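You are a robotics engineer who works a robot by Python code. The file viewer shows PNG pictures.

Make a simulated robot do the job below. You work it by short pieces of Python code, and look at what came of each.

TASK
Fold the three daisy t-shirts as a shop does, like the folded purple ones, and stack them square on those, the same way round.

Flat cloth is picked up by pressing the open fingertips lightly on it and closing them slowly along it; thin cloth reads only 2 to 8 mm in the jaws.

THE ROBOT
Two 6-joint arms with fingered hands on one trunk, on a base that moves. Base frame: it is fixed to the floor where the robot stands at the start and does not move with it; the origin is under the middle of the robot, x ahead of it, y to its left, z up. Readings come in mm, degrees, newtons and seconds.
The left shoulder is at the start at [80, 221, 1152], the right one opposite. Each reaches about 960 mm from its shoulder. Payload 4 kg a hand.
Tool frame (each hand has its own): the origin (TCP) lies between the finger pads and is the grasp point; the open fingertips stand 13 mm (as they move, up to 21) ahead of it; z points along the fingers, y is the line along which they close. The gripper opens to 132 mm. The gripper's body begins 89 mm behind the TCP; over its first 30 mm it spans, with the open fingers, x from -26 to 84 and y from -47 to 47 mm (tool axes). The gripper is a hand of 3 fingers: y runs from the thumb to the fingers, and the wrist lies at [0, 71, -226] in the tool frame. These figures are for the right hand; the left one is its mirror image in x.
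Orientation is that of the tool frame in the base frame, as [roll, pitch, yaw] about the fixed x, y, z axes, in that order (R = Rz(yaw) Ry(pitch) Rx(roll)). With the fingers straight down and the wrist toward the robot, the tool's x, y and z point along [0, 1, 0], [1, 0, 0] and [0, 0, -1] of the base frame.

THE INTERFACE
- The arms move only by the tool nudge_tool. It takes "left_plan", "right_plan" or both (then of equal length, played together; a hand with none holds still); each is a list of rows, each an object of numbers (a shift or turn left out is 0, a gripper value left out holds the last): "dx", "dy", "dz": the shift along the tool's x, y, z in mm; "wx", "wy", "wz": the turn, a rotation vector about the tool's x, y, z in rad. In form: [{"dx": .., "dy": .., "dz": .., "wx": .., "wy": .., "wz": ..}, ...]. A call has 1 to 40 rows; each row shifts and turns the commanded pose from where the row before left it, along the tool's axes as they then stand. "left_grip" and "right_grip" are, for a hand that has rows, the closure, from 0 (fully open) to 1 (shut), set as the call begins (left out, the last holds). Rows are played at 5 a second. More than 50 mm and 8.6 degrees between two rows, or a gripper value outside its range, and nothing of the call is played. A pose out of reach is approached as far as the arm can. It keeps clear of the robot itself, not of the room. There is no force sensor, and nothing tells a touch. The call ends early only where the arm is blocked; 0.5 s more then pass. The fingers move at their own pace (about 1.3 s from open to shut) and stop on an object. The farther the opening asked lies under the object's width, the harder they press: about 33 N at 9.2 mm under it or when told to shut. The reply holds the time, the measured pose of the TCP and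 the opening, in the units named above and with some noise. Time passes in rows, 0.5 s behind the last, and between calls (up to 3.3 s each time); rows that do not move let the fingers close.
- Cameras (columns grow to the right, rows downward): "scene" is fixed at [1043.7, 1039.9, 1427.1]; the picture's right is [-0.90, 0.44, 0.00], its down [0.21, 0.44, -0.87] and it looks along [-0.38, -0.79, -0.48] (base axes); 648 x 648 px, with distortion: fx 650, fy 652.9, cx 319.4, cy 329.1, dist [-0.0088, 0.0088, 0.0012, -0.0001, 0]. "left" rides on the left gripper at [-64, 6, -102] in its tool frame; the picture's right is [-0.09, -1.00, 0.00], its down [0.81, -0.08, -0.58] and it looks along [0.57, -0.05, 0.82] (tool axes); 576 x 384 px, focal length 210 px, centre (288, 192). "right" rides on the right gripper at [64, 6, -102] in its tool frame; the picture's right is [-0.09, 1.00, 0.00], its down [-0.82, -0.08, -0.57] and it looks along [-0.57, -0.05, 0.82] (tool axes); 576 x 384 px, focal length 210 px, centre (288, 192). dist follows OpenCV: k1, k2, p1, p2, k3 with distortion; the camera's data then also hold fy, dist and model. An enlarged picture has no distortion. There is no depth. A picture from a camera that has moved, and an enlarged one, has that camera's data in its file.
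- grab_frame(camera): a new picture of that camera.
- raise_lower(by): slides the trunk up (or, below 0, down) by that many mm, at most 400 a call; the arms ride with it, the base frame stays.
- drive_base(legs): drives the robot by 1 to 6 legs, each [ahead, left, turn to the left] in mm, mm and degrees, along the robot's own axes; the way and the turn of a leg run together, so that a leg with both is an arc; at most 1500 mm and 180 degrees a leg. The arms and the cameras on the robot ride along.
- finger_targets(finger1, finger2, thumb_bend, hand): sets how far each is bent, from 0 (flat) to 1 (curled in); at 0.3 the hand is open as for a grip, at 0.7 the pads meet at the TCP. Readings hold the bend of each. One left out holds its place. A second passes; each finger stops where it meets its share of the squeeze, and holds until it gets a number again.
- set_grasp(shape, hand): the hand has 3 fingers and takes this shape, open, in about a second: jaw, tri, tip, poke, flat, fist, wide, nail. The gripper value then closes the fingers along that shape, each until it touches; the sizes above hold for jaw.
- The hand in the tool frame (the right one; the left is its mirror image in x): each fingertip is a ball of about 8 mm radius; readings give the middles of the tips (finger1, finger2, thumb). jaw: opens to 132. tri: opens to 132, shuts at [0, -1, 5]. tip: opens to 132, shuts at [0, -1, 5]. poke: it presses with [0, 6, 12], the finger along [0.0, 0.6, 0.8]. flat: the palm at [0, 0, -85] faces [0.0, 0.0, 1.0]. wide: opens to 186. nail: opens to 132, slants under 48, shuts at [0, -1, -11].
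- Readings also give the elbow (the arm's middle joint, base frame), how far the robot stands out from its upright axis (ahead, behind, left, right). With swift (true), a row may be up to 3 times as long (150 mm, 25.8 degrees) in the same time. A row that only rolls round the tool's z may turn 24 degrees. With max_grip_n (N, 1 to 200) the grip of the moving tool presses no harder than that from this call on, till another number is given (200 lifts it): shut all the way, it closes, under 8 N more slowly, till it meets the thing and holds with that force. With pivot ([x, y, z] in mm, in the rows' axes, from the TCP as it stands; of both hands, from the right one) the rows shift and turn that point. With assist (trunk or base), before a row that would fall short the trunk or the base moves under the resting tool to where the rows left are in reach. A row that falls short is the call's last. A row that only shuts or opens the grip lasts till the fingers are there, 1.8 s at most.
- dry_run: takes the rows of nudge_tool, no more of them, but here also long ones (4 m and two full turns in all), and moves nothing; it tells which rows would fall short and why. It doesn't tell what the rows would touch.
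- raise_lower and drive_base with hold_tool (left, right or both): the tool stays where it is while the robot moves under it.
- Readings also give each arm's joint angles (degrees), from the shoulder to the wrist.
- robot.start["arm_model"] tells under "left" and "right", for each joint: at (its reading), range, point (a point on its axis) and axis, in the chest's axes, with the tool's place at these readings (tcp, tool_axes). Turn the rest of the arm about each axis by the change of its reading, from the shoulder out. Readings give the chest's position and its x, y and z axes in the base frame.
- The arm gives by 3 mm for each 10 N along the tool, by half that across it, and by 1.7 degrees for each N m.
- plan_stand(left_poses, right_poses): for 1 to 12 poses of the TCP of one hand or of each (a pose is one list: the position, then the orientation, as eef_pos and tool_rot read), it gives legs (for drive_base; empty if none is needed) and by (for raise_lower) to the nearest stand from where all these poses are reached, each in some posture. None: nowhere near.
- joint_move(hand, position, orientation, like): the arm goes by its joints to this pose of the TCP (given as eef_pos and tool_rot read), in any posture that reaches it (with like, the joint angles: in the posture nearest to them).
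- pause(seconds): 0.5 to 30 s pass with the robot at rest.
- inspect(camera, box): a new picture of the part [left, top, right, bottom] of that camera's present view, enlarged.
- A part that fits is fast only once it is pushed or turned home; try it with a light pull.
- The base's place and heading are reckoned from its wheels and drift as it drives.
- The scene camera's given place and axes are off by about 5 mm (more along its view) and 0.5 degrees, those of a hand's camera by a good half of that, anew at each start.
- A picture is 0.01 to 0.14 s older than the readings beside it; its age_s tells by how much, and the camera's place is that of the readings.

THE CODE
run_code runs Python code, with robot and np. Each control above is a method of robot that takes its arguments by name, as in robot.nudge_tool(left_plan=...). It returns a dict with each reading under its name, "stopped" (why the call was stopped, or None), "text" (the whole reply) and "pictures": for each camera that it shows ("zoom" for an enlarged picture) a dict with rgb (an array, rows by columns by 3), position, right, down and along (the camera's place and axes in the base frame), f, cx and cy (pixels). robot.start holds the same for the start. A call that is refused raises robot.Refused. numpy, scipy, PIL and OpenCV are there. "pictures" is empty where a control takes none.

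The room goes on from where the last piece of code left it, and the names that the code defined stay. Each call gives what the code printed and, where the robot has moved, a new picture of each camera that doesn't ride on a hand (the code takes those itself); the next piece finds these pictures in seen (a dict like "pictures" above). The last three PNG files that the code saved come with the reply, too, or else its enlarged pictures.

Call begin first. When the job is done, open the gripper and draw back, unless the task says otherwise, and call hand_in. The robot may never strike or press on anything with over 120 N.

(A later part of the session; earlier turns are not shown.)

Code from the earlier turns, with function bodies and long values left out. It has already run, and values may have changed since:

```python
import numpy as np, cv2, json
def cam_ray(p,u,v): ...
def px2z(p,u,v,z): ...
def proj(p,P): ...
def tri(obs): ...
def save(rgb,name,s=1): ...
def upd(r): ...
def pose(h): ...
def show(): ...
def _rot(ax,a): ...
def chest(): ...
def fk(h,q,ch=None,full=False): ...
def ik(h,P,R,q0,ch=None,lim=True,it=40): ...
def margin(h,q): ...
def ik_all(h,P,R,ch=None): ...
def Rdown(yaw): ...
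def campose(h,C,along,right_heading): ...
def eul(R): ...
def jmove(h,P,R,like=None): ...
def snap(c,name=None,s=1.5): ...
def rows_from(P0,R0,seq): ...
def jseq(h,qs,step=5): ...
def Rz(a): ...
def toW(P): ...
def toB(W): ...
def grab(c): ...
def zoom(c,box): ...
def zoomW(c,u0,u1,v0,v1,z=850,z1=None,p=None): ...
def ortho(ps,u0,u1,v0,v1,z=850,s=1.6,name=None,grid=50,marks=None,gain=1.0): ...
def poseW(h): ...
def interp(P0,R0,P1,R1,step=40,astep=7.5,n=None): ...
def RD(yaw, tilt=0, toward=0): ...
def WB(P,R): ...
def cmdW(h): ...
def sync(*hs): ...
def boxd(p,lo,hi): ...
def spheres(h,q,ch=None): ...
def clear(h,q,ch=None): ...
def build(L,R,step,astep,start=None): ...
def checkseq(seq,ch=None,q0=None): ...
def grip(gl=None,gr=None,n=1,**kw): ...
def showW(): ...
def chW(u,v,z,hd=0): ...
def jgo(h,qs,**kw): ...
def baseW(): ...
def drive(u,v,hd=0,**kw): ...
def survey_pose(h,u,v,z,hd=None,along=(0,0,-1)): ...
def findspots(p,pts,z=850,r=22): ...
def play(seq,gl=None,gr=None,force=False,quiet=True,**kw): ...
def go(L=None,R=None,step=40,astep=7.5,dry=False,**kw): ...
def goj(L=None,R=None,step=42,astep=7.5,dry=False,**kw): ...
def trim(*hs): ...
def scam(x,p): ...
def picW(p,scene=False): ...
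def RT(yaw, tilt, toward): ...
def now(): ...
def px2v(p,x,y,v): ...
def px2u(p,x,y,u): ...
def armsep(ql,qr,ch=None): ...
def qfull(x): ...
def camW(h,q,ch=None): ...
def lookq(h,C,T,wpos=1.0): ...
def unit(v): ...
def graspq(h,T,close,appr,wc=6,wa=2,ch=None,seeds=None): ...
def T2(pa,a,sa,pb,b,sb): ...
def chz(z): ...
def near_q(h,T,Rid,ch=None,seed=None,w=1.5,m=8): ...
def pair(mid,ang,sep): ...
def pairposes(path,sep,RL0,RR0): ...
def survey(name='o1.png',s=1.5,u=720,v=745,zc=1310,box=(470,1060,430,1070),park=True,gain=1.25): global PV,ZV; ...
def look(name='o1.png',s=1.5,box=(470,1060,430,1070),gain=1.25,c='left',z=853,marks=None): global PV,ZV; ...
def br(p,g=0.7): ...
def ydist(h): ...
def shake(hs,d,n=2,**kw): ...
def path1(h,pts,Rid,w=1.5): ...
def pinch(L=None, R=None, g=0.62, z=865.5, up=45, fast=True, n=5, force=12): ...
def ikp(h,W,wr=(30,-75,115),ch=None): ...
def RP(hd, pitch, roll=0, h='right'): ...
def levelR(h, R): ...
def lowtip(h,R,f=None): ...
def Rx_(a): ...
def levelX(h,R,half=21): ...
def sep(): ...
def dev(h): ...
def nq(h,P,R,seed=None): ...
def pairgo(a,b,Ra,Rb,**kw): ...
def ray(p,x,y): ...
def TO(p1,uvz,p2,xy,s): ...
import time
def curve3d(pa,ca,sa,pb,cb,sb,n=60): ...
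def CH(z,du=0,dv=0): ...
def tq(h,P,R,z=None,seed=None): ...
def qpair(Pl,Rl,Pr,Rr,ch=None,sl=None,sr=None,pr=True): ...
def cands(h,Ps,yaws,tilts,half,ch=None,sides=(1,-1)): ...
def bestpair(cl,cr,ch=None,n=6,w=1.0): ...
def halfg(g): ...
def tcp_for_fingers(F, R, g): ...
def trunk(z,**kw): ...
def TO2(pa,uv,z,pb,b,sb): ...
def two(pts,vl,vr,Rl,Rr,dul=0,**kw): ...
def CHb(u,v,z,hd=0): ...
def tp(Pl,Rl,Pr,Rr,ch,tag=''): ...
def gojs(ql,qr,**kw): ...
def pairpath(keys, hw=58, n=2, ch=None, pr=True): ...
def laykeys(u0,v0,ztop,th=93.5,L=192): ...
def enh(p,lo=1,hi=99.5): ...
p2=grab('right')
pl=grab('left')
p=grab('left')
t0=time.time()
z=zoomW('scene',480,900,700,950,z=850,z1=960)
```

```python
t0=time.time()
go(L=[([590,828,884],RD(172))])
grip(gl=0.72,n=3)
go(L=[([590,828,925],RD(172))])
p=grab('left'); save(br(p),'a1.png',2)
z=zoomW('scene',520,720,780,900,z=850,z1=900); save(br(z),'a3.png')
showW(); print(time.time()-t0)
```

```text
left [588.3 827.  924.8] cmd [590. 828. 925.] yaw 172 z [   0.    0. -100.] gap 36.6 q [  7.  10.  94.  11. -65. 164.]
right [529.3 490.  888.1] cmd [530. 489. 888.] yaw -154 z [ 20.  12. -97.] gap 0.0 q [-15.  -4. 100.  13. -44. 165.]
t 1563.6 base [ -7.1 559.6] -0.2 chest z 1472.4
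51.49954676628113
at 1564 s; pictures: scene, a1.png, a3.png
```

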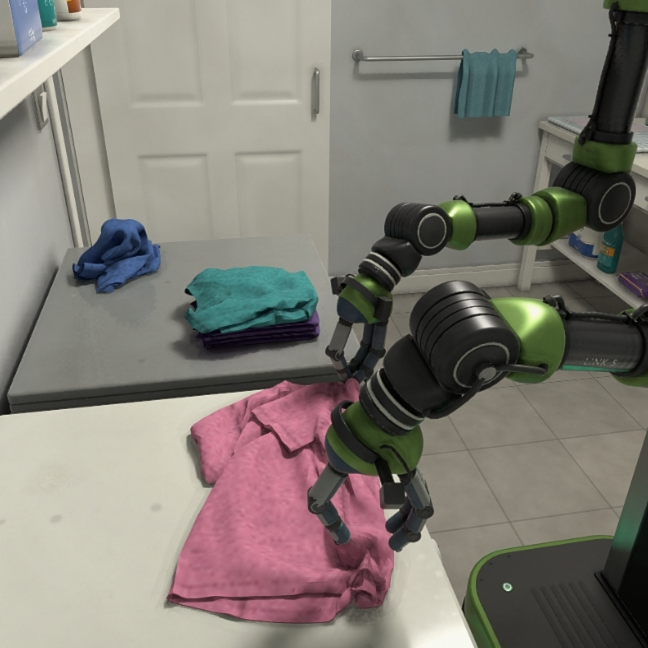

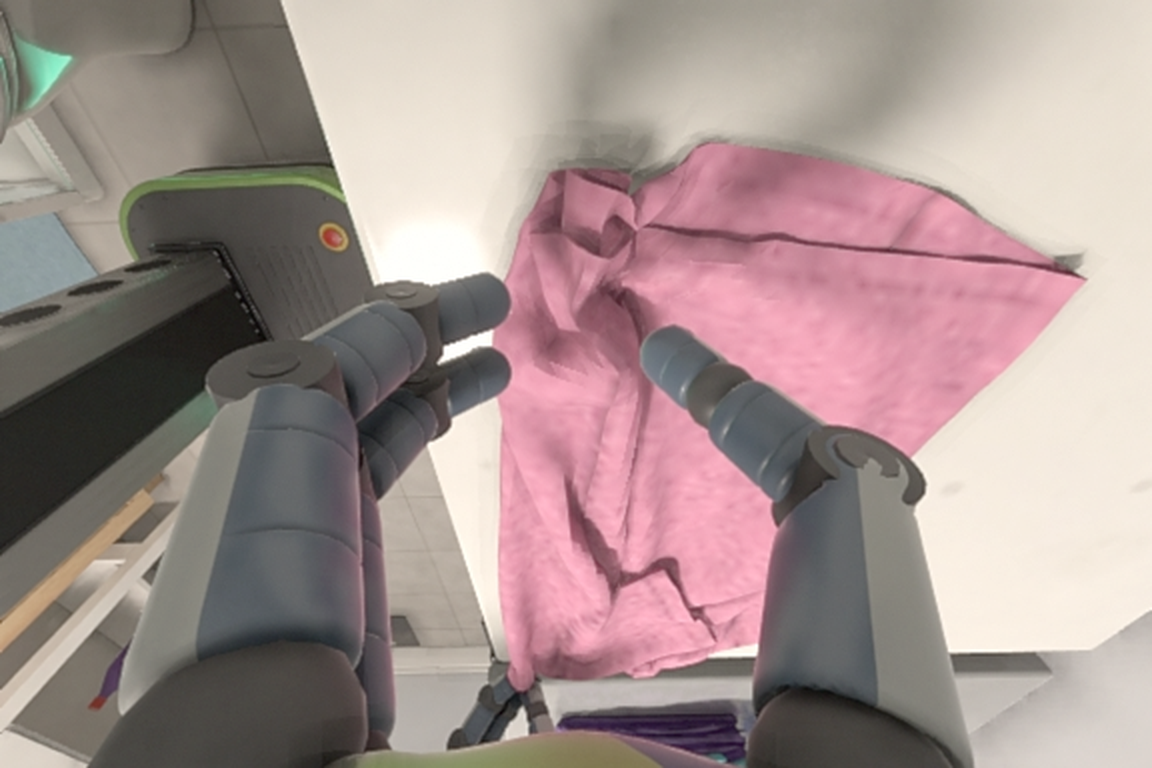

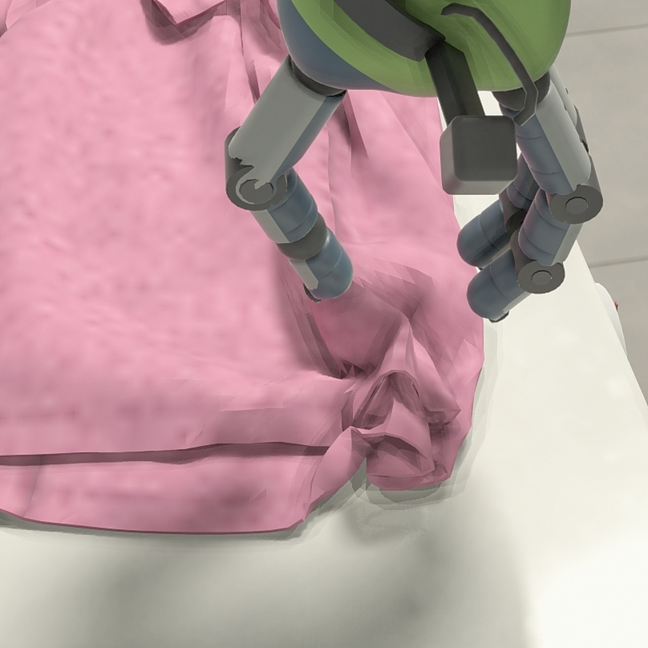

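```python
try:
    print(tri([(p,603/2,257/2),(z,398,371)]))
    print(tri([(p,572/2,330/2),(z,405,315)]))
except Exception as e:
    print('e',e)
    print(tri([(p,(603/2,257/2)),(z,(398,371))]))
    print(tri([(p,(572/2,330/2)),(z,(405,315))]))
zz=zoom('left',[230,70,370,210]); save(enh(zz),'a2.png')
```

```text
(array([594.5, 852.5, 898.4]), [3.3, 3.3])
(array([584.3, 825.1, 893. ]), [2.6, 2.6])
at 1564 s; pictures: a2.png
```

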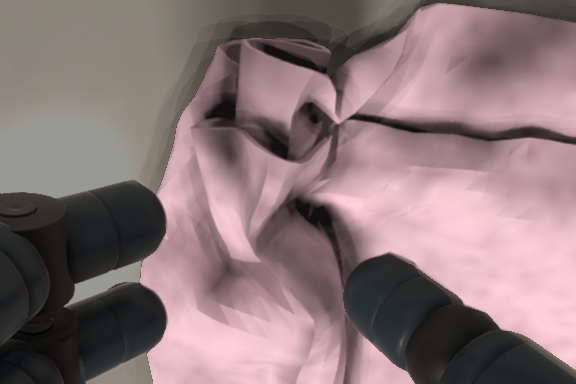

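```python
t0=time.time()
pinch(L=(590,836,RD(172),892.0),g=0.72,up=30,force=14)
go(L=[([585,832,965],RD(172))])
print(ydist('left'))
z=zoomW('scene',480,900,700,950,z=850,z1=960); save(br(z),'a3.png')
showW(); print(time.time()-t0)
```

```text
left [587.5 834.9 892. ] [10.2 10.4] 0.2
[10.2 10.4]
left [582.5 829.9 965.1] cmd [585. 832. 965.] yaw 172 z [   0.    0. -100.] gap 0.2 q [  8.  10. 100.  10. -71. 164.]
right [529.5 490.1 888.1] cmd [530. 489. 888.] yaw -154 z [ 20.  12. -97.] gap 0.0 q [-15.  -4. 100.  13. -44. 165.]
t 1568.8 base [ -7.1 559.6] -0.2 chest z 1472.4
63.701114654541016
at 1569 s; pictures: scene, a3.png
```

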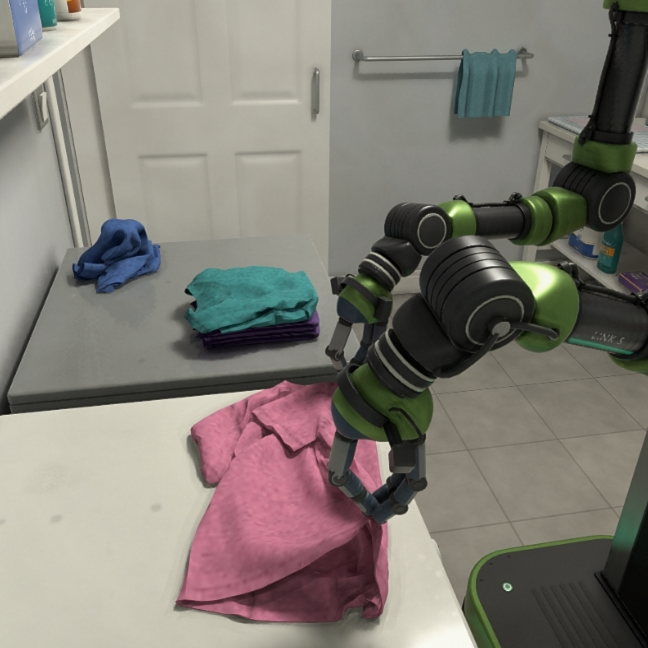

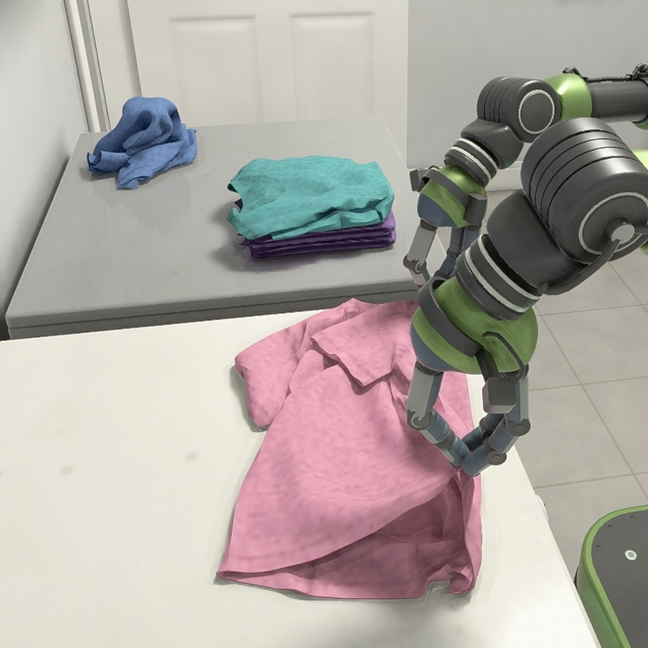

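```python
t0=time.time()
def two2(pts,vl,vr,tl,yl=170,yr=-156,**kw):
    # pts: (uR,zR,uL,zL)
    if np.isscalar(tl): tl=[tl]*len(pts)
    L=[([p[2],vl,p[3]],RD(yl,t,0)) for p,t in zip(pts,tl)]
    R=[([p[0],vr,p[1]],RD(yr,t,0)) for p,t in zip(pts,tl)]
    return go(L=L,R=R,**kw)
print(np.round(RD(170,30,0),2))
r=two2([(560,960,600,1020),(600,1060,620,1110),(610,1150,615,1200)],832,486,[8,18,28],max_grip_n=20)
print(ydist('left'),ydist('right'))
showW(); print(time.time()-t0)
z=zoomW('scene',480,900,450,950,z=850,z1=1250); save(br(z),'a3.png')
```

```text
[[-0.1 -0.8  0.5]
 [-1.   0.2  0. ]
 [-0.1 -0.5 -0.9]]
[9.4 9.6] [11.3 11.5]
left [ 612.8  830.7 1197.8] cmd [ 615.  832. 1200.] yaw 169 z [ 47.  -0. -88.] gap 0.2 q [ 10.  15. 128.  16. -76. 165.]
right [ 607.8  486.6 1151. ] cmd [ 610.  486. 1150.] yaw -153 z [ 47.  -0. -88.] gap 0.0 q [-18.  11. 122.  -2. -67. 169.]
t 1571.5 base [ -7.1 559.6] -0.2 chest z 1471.4
22.46672511100769
at 1573 s; pictures: scene, a3.png
```

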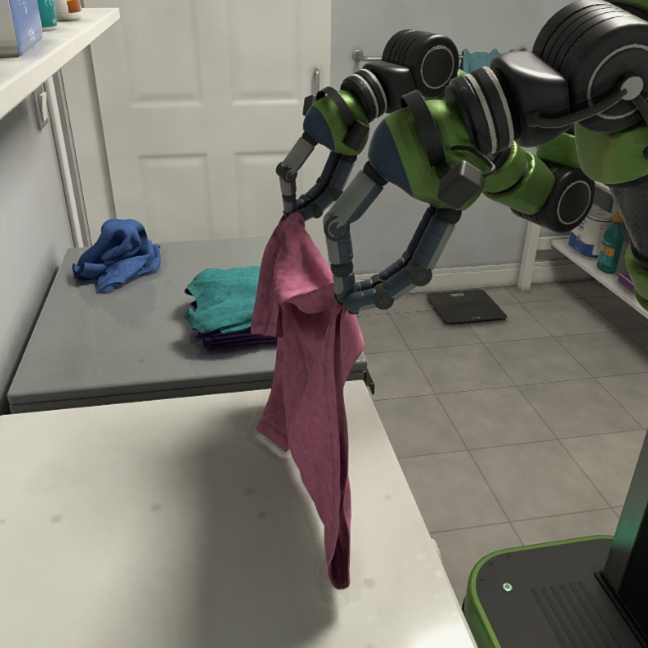

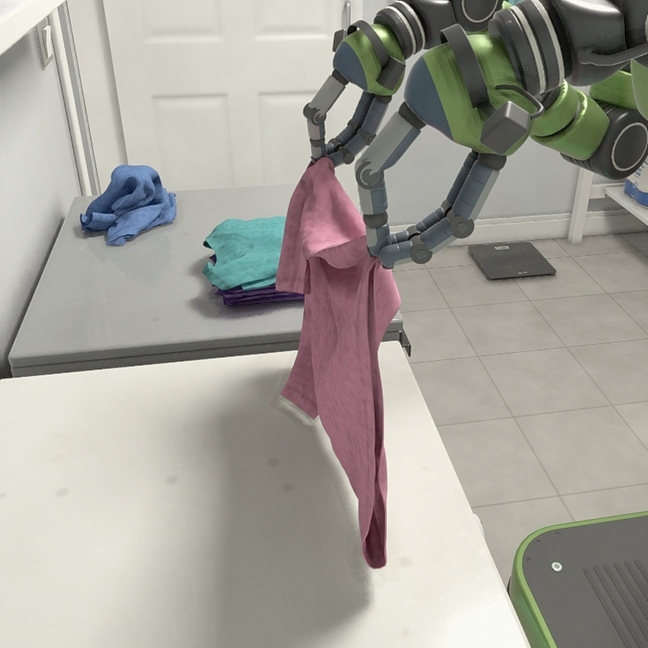

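```python
t0=time.time()
P=[(690,1205),(800,1195),(795,1160),(745,1120),(685,1068),(625,1028),(565,1020),(510,1020)]
pts=[(u,z,u,z+(45 if i<2 else 55)) for i,(u,z) in enumerate(P)]
r=two2(pts[:2],832,486,[32,42],dry=True)
try: print(r['text'][:300])
except Exception as e: print(r)
r=two2(pts[:2],832,486,[32,42])
showW()
z=zoomW('scene',480,900,450,950,z=850,z1=1250); save(br(z),'a3.png')
p=grab('left'); save(br(p),'a1.png',2)
print(time.time()-t0)
```

```text
True {'left': {'n': 6, 'err': 0.0, 'margin': (7, 0), 'clear': (17, 'thumb/shelf'), 'q': [7, 33, 0, 96, 18, -49, 159]}, 'right': {'n': 6, 'err': 0.0, 'margin': (4, 0), 'clear': (48, 'thumb/shelf'), 'q': [-13, 31, 0, 90, 4, -42, 161]}}
True
left [ 798.6  830.  1239.7] cmd [ 800.  832. 1240.] yaw 167 z [ 67.  -0. -74.] gap 0.2 q [  7.  32.  98.  17. -50. 160.]
right [ 799.2  486.5 1194.3] cmd [ 800.  486. 1195.] yaw -149 z [ 67.  -0. -74.] gap 0.0 q [-13.  31.  92.   4. -43. 161.]
t 1575.7 base [ -7.1 559.6] -0.2 chest z 1471.0
34.65485334396362
at 1578 s; pictures: scene, a3.png, a1.png
```

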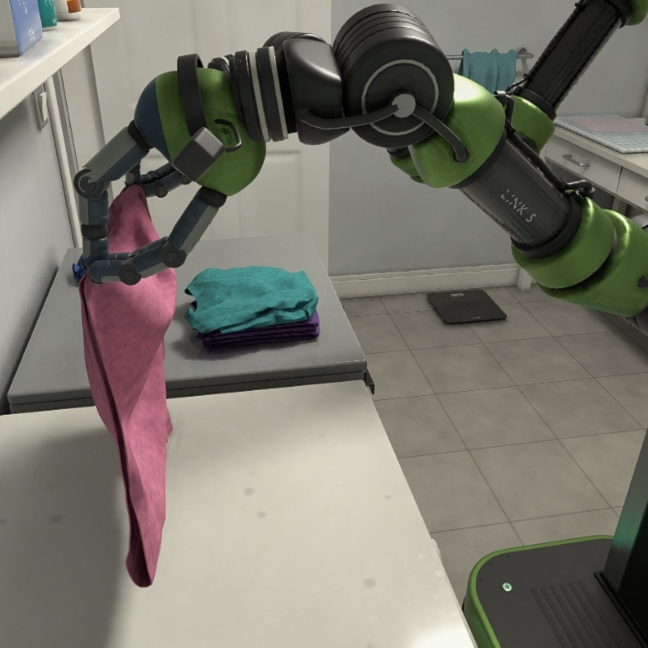

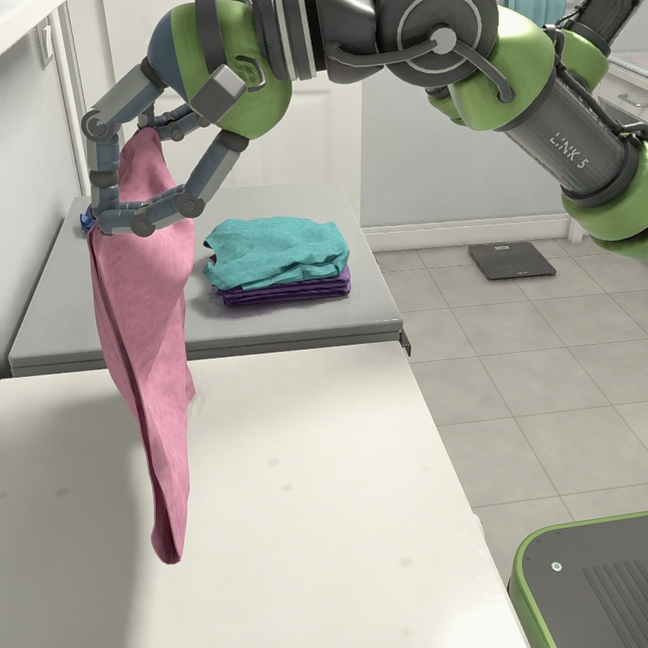

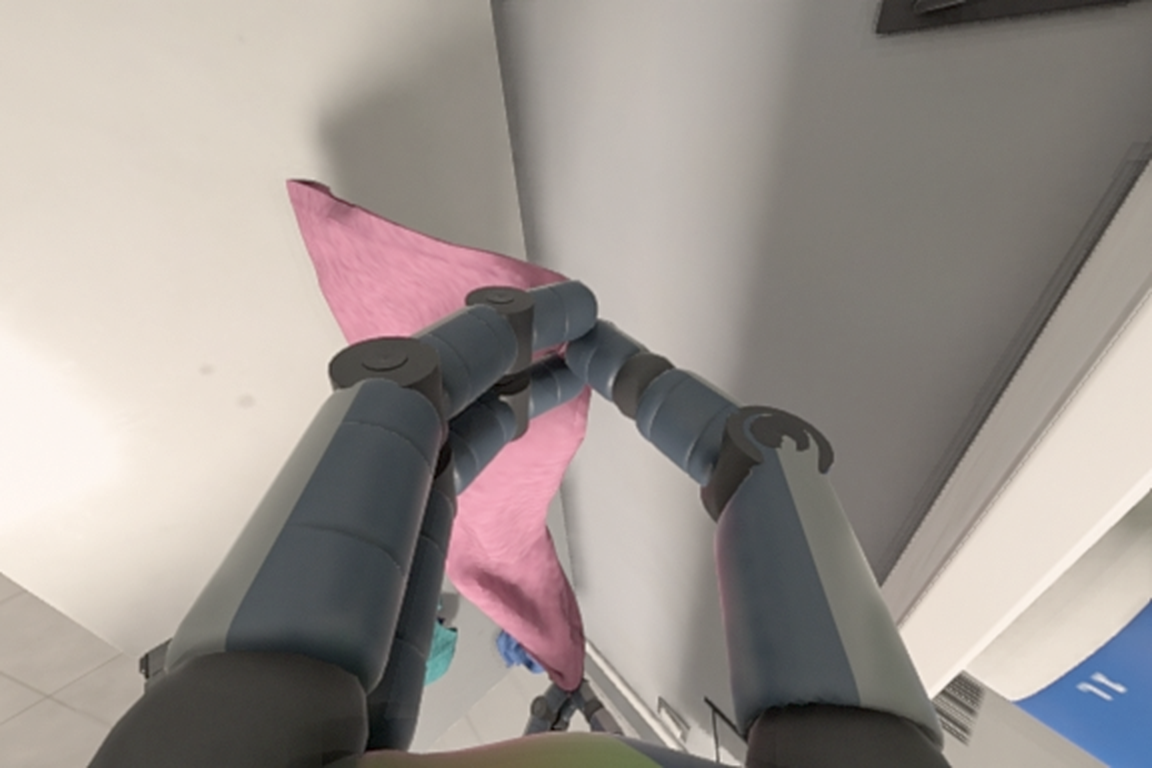

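```python
p2=grab('right'); save(br(p2),'a2.png',2)
z2=zoomW('scene',700,900,480,700,z=850,z1=1000); save(br(z2),'a3.png')
print(tri([(p,289/2,181/2),(z,168,563)]))
```

```text
(array([799. , 857.2, 922.8]), [1.6, 1.6])
at 1578 s; pictures: a2.png, a3.png
```

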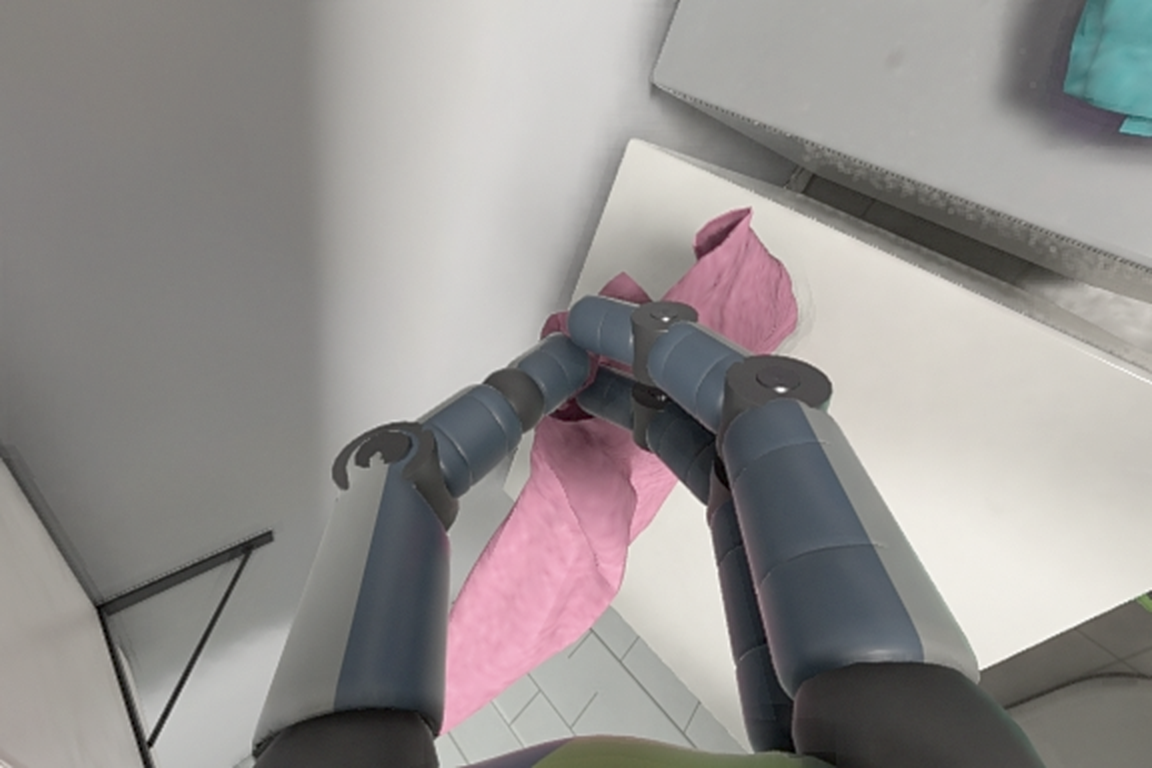

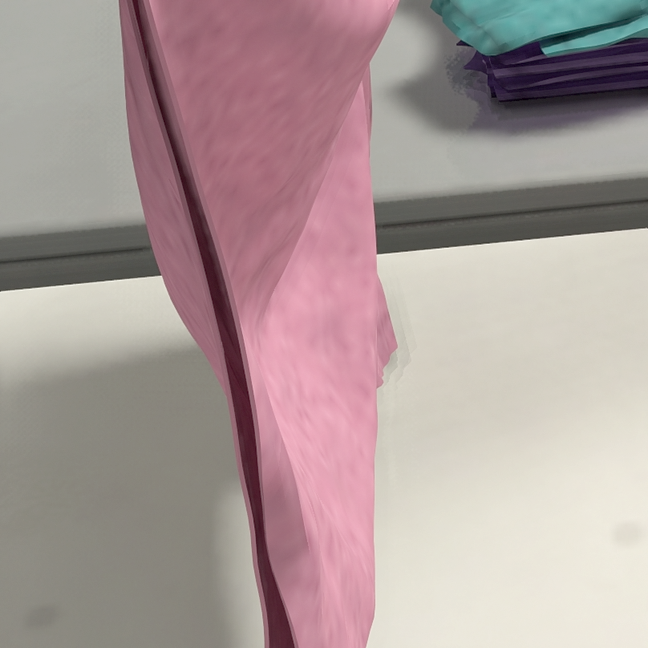

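```python
t0=time.time()
pts=[(795,1160,797,1205),(745,1120,755,1170),(685,1068,690,1130),(625,1028,625,1098),(565,1020,565,1090),(510,1020,510,1090)]
r=two2(pts,832,486,[40,32,24,16,10,8])
showW()
z=zoomW('scene',480,900,450,950,z=850,z1=1050); save(br(z),'a3.png')
p=grab('left'); save(br(p),'a1.png',2)
p2=grab('right'); save(br(p2),'a2.png',2)
print(time.time()-t0)
```

```text
check False {'left': {'n': 11, 'err': 0.0, 'margin': (8, 7), 'clear': (37, 'thumb/shelf'), 'q': [11, 4, 0, 129, 14, -87, 164]}, 'right': {'n': 11, 'err': 12.0, 'margin': (0, 8), 'clear': (77, 'hand/shelf'), 'q': [-19, 1, 0, 119, 1, -73, 172]}}
Traceback (most recent call last):
  File "code327", line 3, in <module>
    r=two2(pts,832,486,[40,32,24,16,10,8])
  File "code324", line 7, in two2
    return go(L=L,R=R,**kw)
  File "code19", line 27, in go
    return play(seq,**kw)
  File "code19", line 6, in play
    if not ok and not force: raise RuntimeError('not played')
                             ^^^^^^^^^^^^^^^^^^^^^^^^^^^^^^^^
RuntimeError: not played
at 1578 s; pictures: none, as the robot has not moved
```

```python
t0=time.time()
for tl,yr in [([40,34,28,22,18,15],-156),([40,32,24,16,10,8],-148)]:
    print(two2(pts,832,486,tl,yr=yr,dry=True))
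```

```text
False {'left': {'n': 11, 'err': 0.0, 'margin': (10, 7), 'clear': (37, 'thumb/shelf'), 'q': [12, -1, 0, 132, 16, -78, 162]}, 'right': {'n': 11, 'err': 12.8, 'margin': (0, 9), 'clear': (77, 'hand/shelf'), 'q': [-21, -4, 0, 122, -2, -64, 172]}}
False
True {'left': {'n': 12, 'err': 0.0, 'margin': (8, 8), 'clear': (25, 'thumb/shelf'), 'q': [11, 4, 0, 129, 14, -87, 164]}, 'right': {'n': 12, 'err': 0.0, 'margin': (7, 11), 'clear': (65, 'thumb/shelf'), 'q': [-18, 1, 0, 119, 8, -74, 165]}}
True
at 1578 s; pictures: none, as the robot has not moved
```

```python
t0=time.time()
r=two2(pts,832,486,[40,32,24,16,10,8],yr=-148)
showW()
z=zoomW('scene',480,900,450,950,z=850,z1=1050); save(br(z),'a3.png')
p=grab('left'); save(br(p),'a1.png',2)
p2=grab('right'); save(br(p2),'a2.png',2)
print(time.time()-t0)
```

```text
left [ 507.4  831.  1089.6] cmd [ 510.  832. 1090.] yaw 170 z [ 14.   0. -99.] gap 0.2 q [ 11.   3. 130.  14. -87. 164.]
right [ 508.3  484.7 1019.3] cmd [ 510.  486. 1020.] yaw -148 z [ 14.   0. -99.] gap 0.0 q [-18.   0. 120.   8. -74. 165.]
t 1581.7 base [ -7.1 559.6] -0.2 chest z 1471.7
44.00160527229309
at 1583 s; pictures: scene, a3.png, a1.png, a2.png
```

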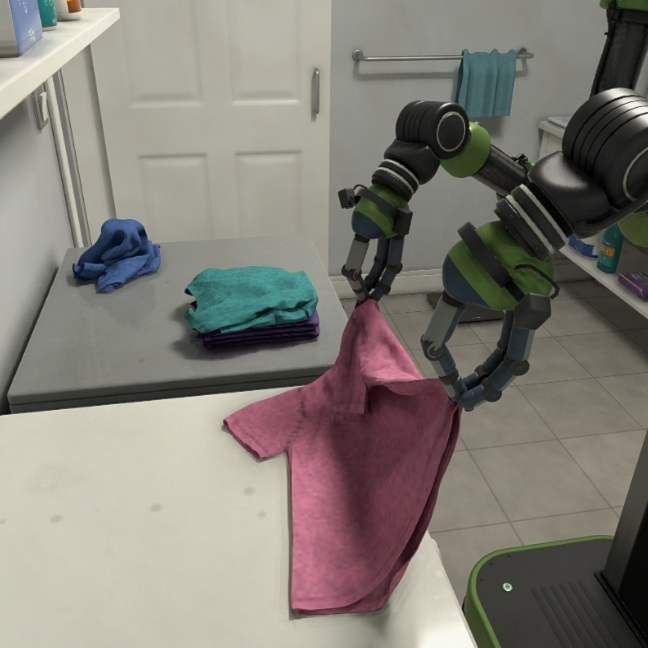

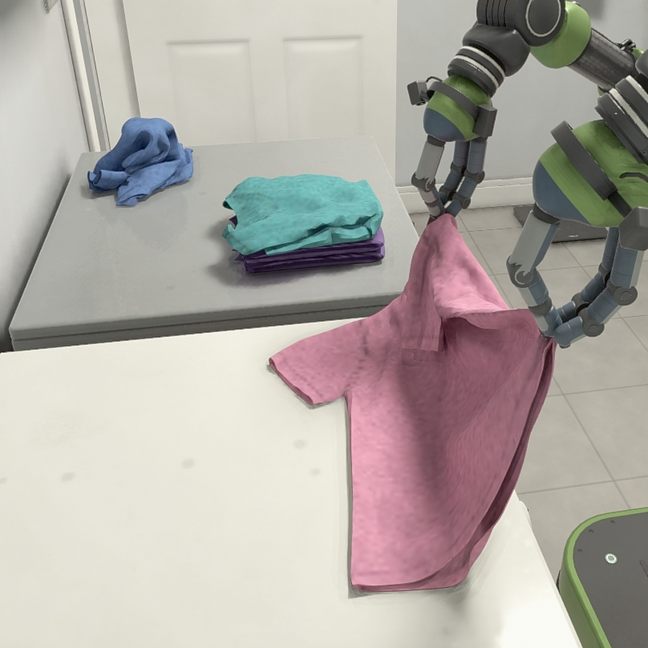

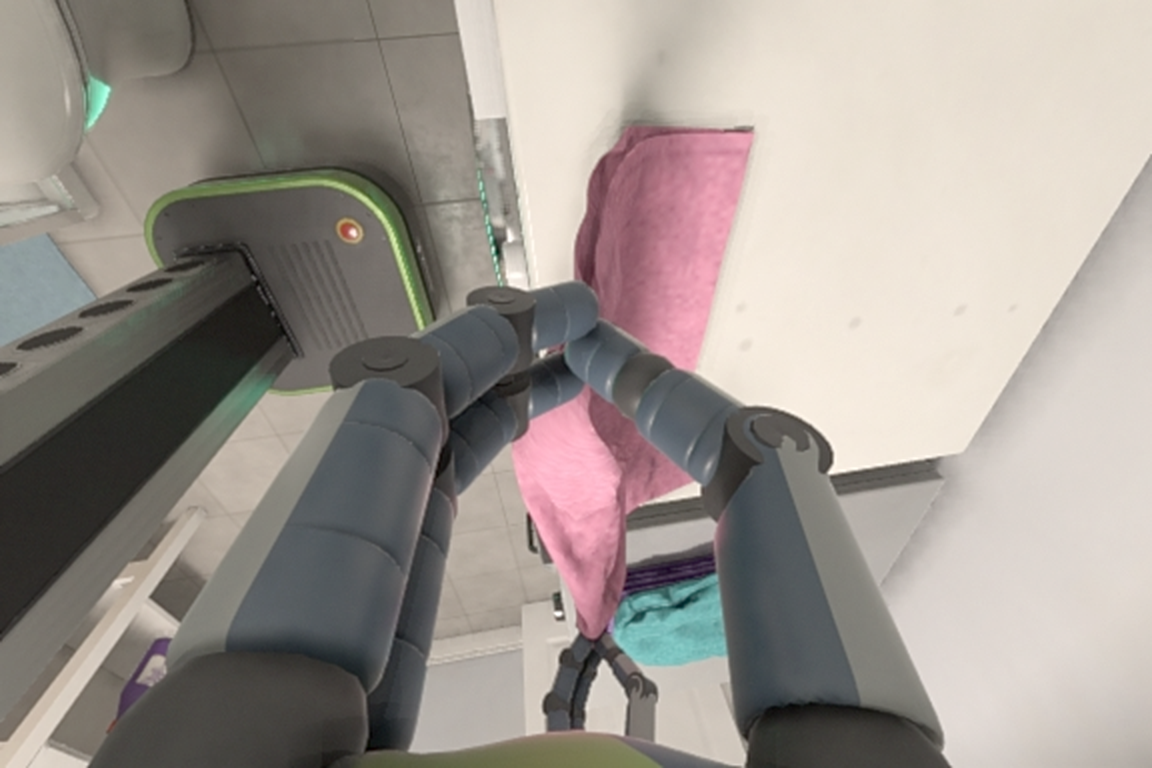

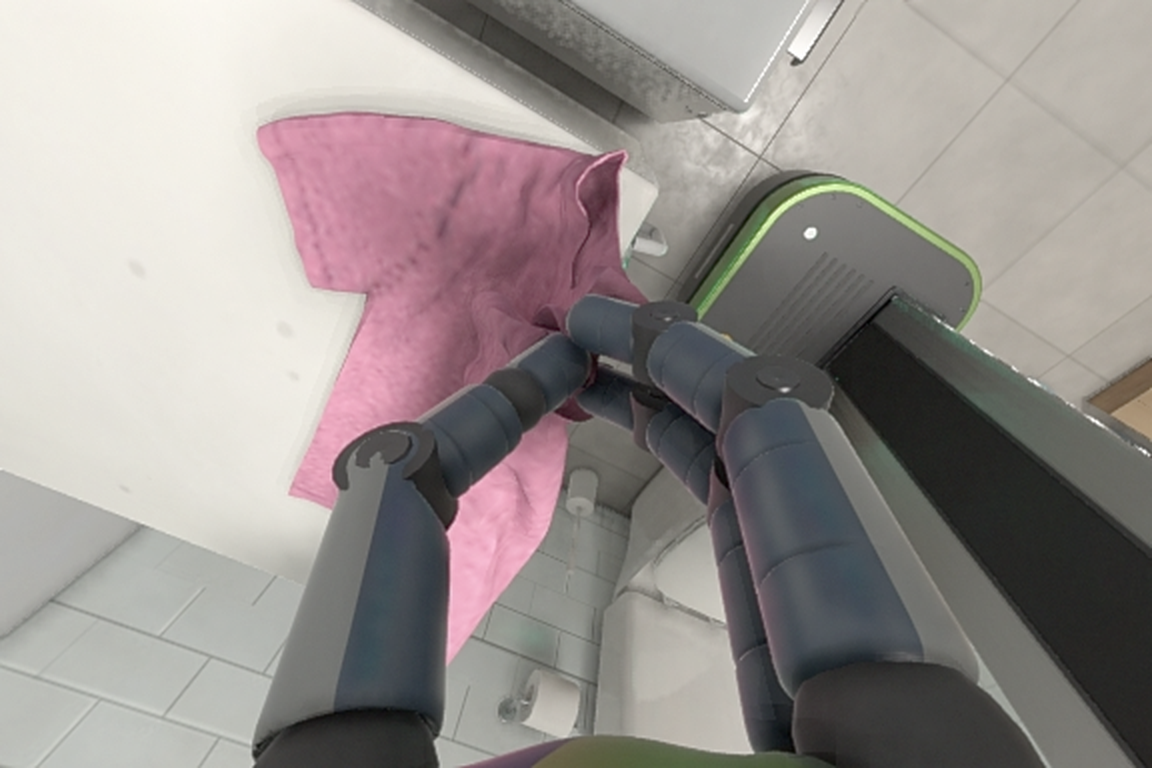

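```python
print('hem corner',np.round(px2z(p,753/2,128/2,855)),np.round(px2z(z,351,590,855)))
print('armpit',np.round(px2z(p2,366/2,294/2,855)),np.round(px2z(z,346,399,855)))
print('cuff',np.round(px2z(p2,260/2,132/2,857)),np.round(px2z(p2,311/2,287/2,855)))
print('collar tip', tri([(p2,626/2,152/2),(z,402,290)]))
print('collar tip z875', np.round(px2z(p2,626/2,152/2,880)), np.round(px2z(p2,626/2,152/2,900)))
print('hem near', np.round(px2z(p,630/2,128/2,857)))
print('shoulder seam', np.round(px2z(p2,478/2,135/2,858)))
```

```text
hem corner [674. 864. 855.] [668. 860. 855.]
armpit [643. 604. 855.] [639. 616. 855.]
cuff [723. 533. 857.] [681. 620. 855.]
collar tip (array([531.5, 439.2, 877.6]), [8.8, 8.8])
collar tip z875 [523. 441. 880.] [523. 440. 900.]
hem near [581. 872. 857.]
shoulder seam [601. 473. 858.]
at 1583 s; pictures: none, as the robot has not moved
```

```python
t0=time.time()
go(L=[([475,838,1098],RD(170,8,0))],R=[([510,492,1020],RD(-148,8,0))])
z=zoomW('scene',480,900,450,950,z=850,z1=1050); save(br(z),'a3.png')
p=grab('left'); save(br(p),'a1.png',2)
p2=grab('right'); save(br(p2),'a2.png',2)
print(time.time()-t0)
```

```text
25.37053894996643
at 1585 s; pictures: scene, a3.png, a1.png, a2.png
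```

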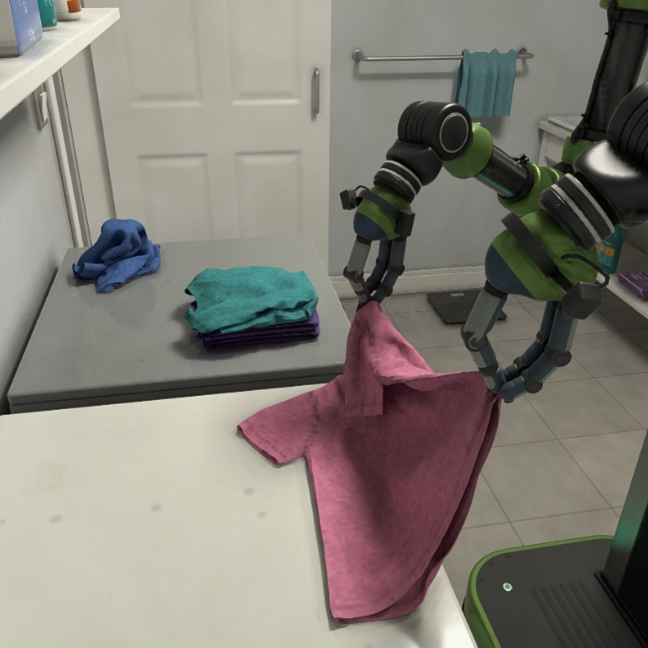

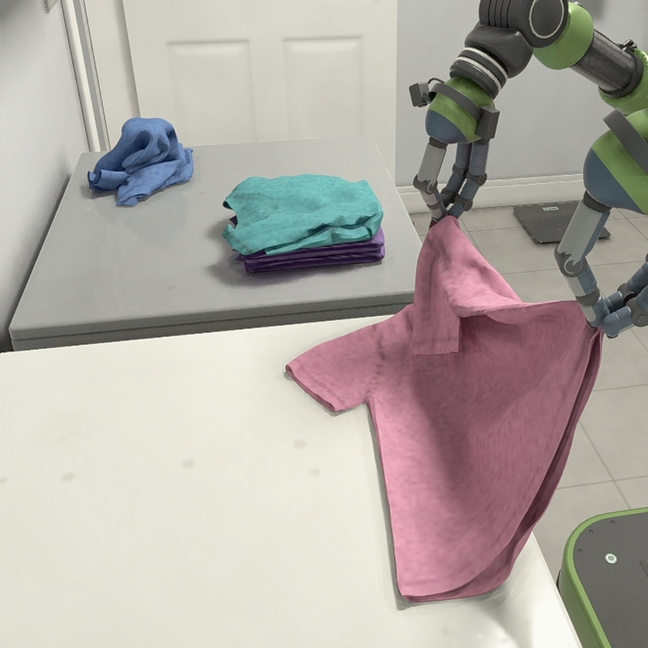

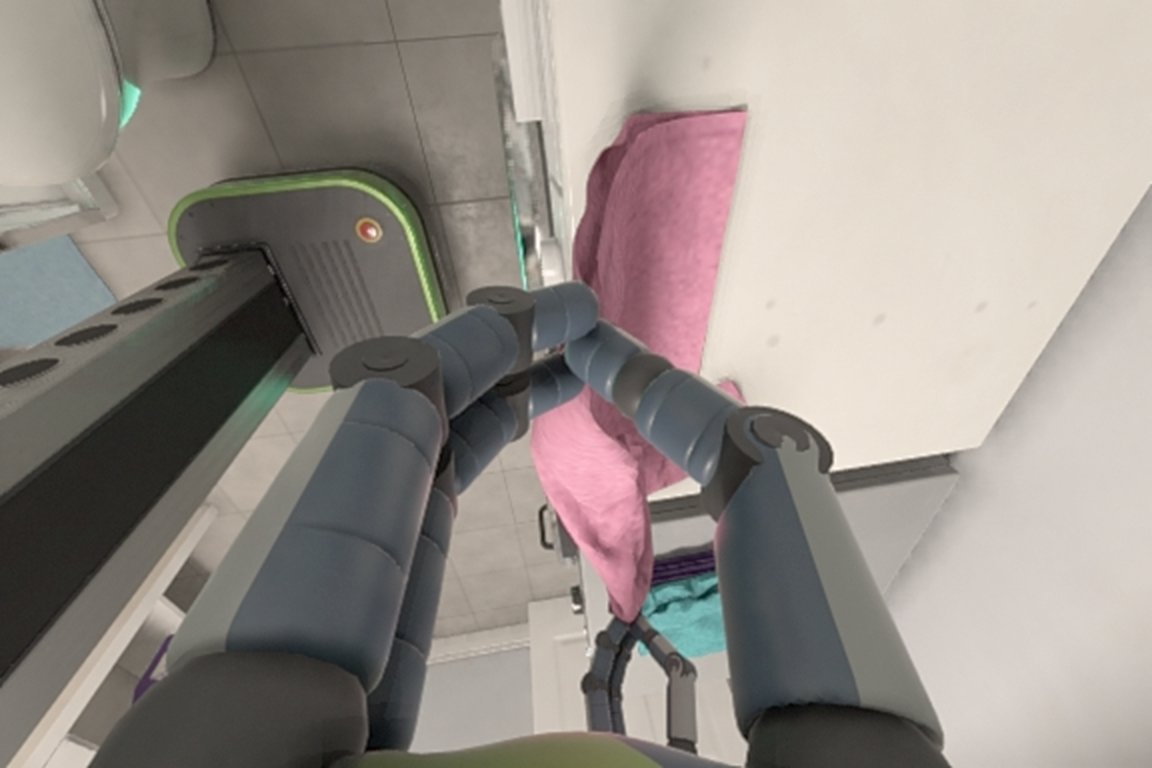

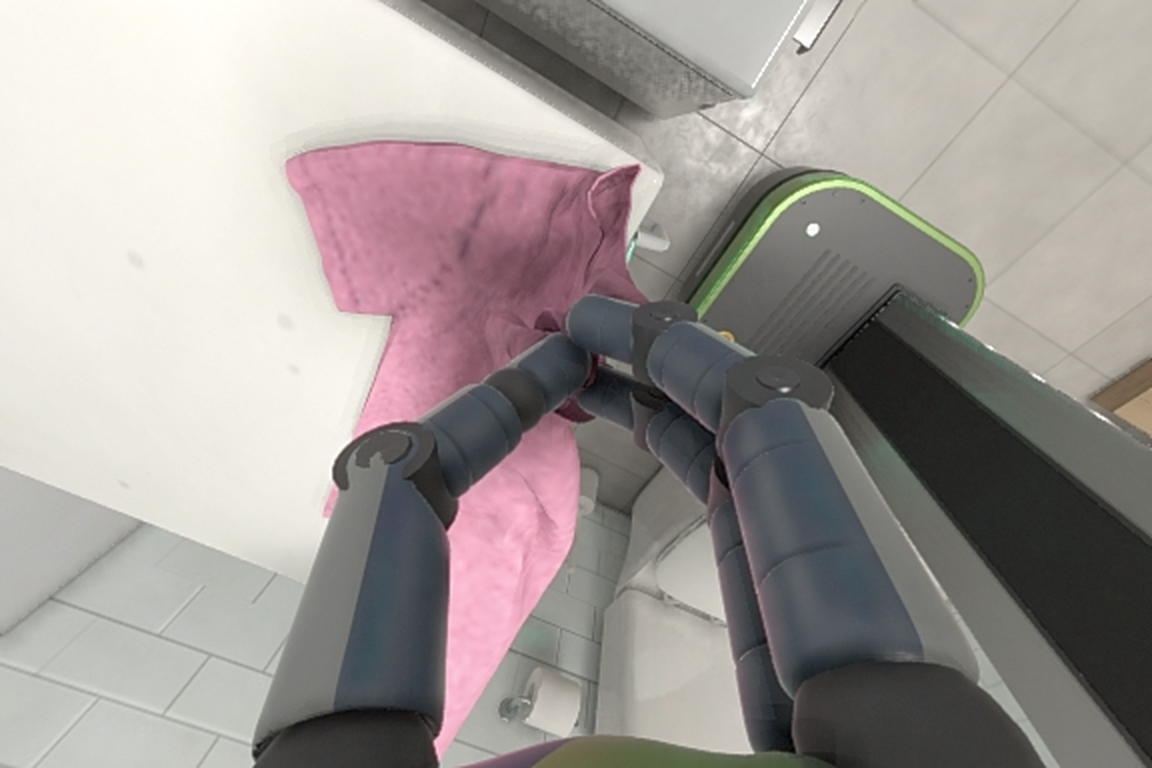

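```python
print('hem corner',np.round(px2z(p,747/2,110/2,855)),np.round(px2z(z,401,597,855)))
print('armpit',np.round(px2z(p2,392/2,317/2,855)),np.round(px2z(z,368,403,855)))
print('cuff',np.round(px2z(p2,288/2,163/2,857)),np.round(px2z(p2,338/2,311/2,855)))
print('collar tip z875', np.round(px2z(p2,640/2,165/2,875)))
print('hem near', np.round(px2z(p,632/2,114/2,857)))
print('shoulder seam', np.round(px2z(p2,498/2,158/2,858)))
```

```text
hem corner [636. 878. 855.] [628. 874. 855.]
armpit [619. 617. 855.] [616. 627. 855.]
cuff [702. 548. 857.] [657. 634. 855.]
collar tip z875 [512. 449. 875.]
hem near [549. 883. 857.]
shoulder seam [585. 484. 858.]
at 1585 s; pictures: none, as the robot has not moved
```

```python
t0=time.time()
Rp=[(532,1022),(584,1005),(624,968),(648,930),(670,903),(690,886)]
Lp=[(540,1090),(620,1070),(685,1025),(730,965),(765,915),(792,880)]
tl=[2,-8,-15,-20,-24,-26]
vL=[838,838,836,834,833,832]
L=[([a[0],v,a[1]],RD(170,t,0)) for a,t,v in zip(Lp,tl,vL)]
R=[([a[0],492,a[1]],RD(-152,t,0)) for a,t in zip(Rp,tl)]
print(go(L=L,R=R,dry=True))
go(L=L,R=R)
showW()
z=zoomW('scene',480,900,450,950,z=850,z1=950); save(br(z),'a3.png')
p=grab('left'); save(br(p),'a1.png',2)
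p2=grab('right'); save(br(p2),'a2.png',2)
print(time.time()-t0)
```

```text
False {'left': {'n': 13, 'err': 124.9, 'margin': (6, 3), 'clear': (81, 'wrist/shelf'), 'q': [5, 59, 0, 11, 7, -57, 164]}, 'right': {'n': 13, 'err': 45.5, 'margin': (2, 1), 'clear': (67, 'thumb/tops'), 'q': [-11, 59, 0, 7, 18, -53, 158]}}
False
check False {'left': {'n': 13, 'err': 124.9, 'margin': (6, 3), 'clear': (81, 'wrist/shelf'), 'q': [5, 59, 0, 11, 7, -57, 164]}, 'right': {'n': 13, 'err': 45.5, 'margin': (2, 1), 'clear': (67, 'thumb/tops'), 'q': [-11, 59, 0, 7, 18, -53, 158]}}
Traceback (most recent call last):
  File "code333", line 9, in <module>
    go(L=L,R=R)
    ~~^^^^^^^^^
  File "code19", line 27, in go
    return play(seq,**kw)
  File "code19", line 6, in play
    if not ok and not force: raise RuntimeError('not played')
                             ^^^^^^^^^^^^^^^^^^^^^^^^^^^^^^^^
RuntimeError: not played
at 1585 s; pictures: none, as the robot has not moved
```

```python
for tlL,tlR in [([4,2,2,4,8,10],[4,0,-4,-8,-10,-10]),([4,2,2,2,4,6],[4,-2,-8,-12,-14,-14])]:
    L=[([a[0],v,a[1]],RD(170,t,0)) for a,t,v in zip(Lp,tlL,vL)]
    R=[([a[0],492,a[1]],RD(-152,t,0)) for a,t in zip(Rp,tlR)]
    print(go(L=L,R=R,dry=True))
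```

```text
True {'left': {'n': 13, 'err': 0.1, 'margin': (8, 0), 'clear': (56, 'fing/tops'), 'q': [6, 51, 0, 14, 35, -20, 135]}, 'right': {'n': 13, 'err': 0.0, 'margin': (2, 1), 'clear': (66, 'thumb/tops'), 'q': [-12, 41, 0, 40, 15, -52, 159]}}
True
False {'left': {'n': 13, 'err': 12.4, 'margin': (0, 12), 'clear': (78, 'fing/tops'), 'q': [6, 64, 0, 2, 38, -12, 132]}, 'right': {'n': 13, 'err': 0.0, 'margin': (2, 1), 'clear': (63, 'thumb/tops'), 'q': [-11, 47, 0, 29, 17, -51, 158]}}
False
at 1585 s; pictures: none, as the robot has not moved
```

```python
t0=time.time()
tlL=[4,0,-2,-2,0,0]; tlR=[4,-2,-8,-14,-18,-20]
L=[([a[0],v,a[1]],RD(170,t,0)) for a,t,v in zip(Lp,tlL,vL)]
R=[([a[0],492,a[1]],RD(-150,t,0)) for a,t in zip(Rp,tlR)]
go(L=L[:3],R=R[:3])
trunk(1400,hold_tool='both')
ok=go(L=L[3:],R=R[3:],dry=True)
if ok: go(L=L[3:],R=R[3:])
showW()
z=zoomW('scene',480,900,450,950,z=850,z1=950); save(br(z),'a3.png')
p=grab('left'); save(br(p),'a1.png',2)
p2=grab('right'); save(br(p2),'a2.png',2)
print(time.time()-t0)
```

```text
True {'left': {'n': 6, 'err': 0.0, 'margin': (7, 0), 'clear': (65, 'fing/tops'), 'q': [6, 51, 0, 31, 15, -44, 157]}, 'right': {'n': 6, 'err': 0.0, 'margin': (6, 0), 'clear': (57, 'thumb/tops'), 'q': [-11, 48, 0, 39, 17, -68, 160]}}
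left [792.9 833.3 878. ] cmd [792. 832. 880.] yaw 170 z [  -1.   -0. -100.] gap 0.2 q [  6.  50.  32.  14. -44. 158.]
right [690.5 492.4 885. ] cmd [690. 492. 886.] yaw -149 z [-35.  -0. -94.] gap 0.0 q [-11.  48.  40.  16. -69. 161.]
t 1591.6 base [ -7.1 559.6] -0.2 chest z 1400.4
70.5546772480011
at 1592 s; pictures: scene, a3.png, a1.png, a2.png
```

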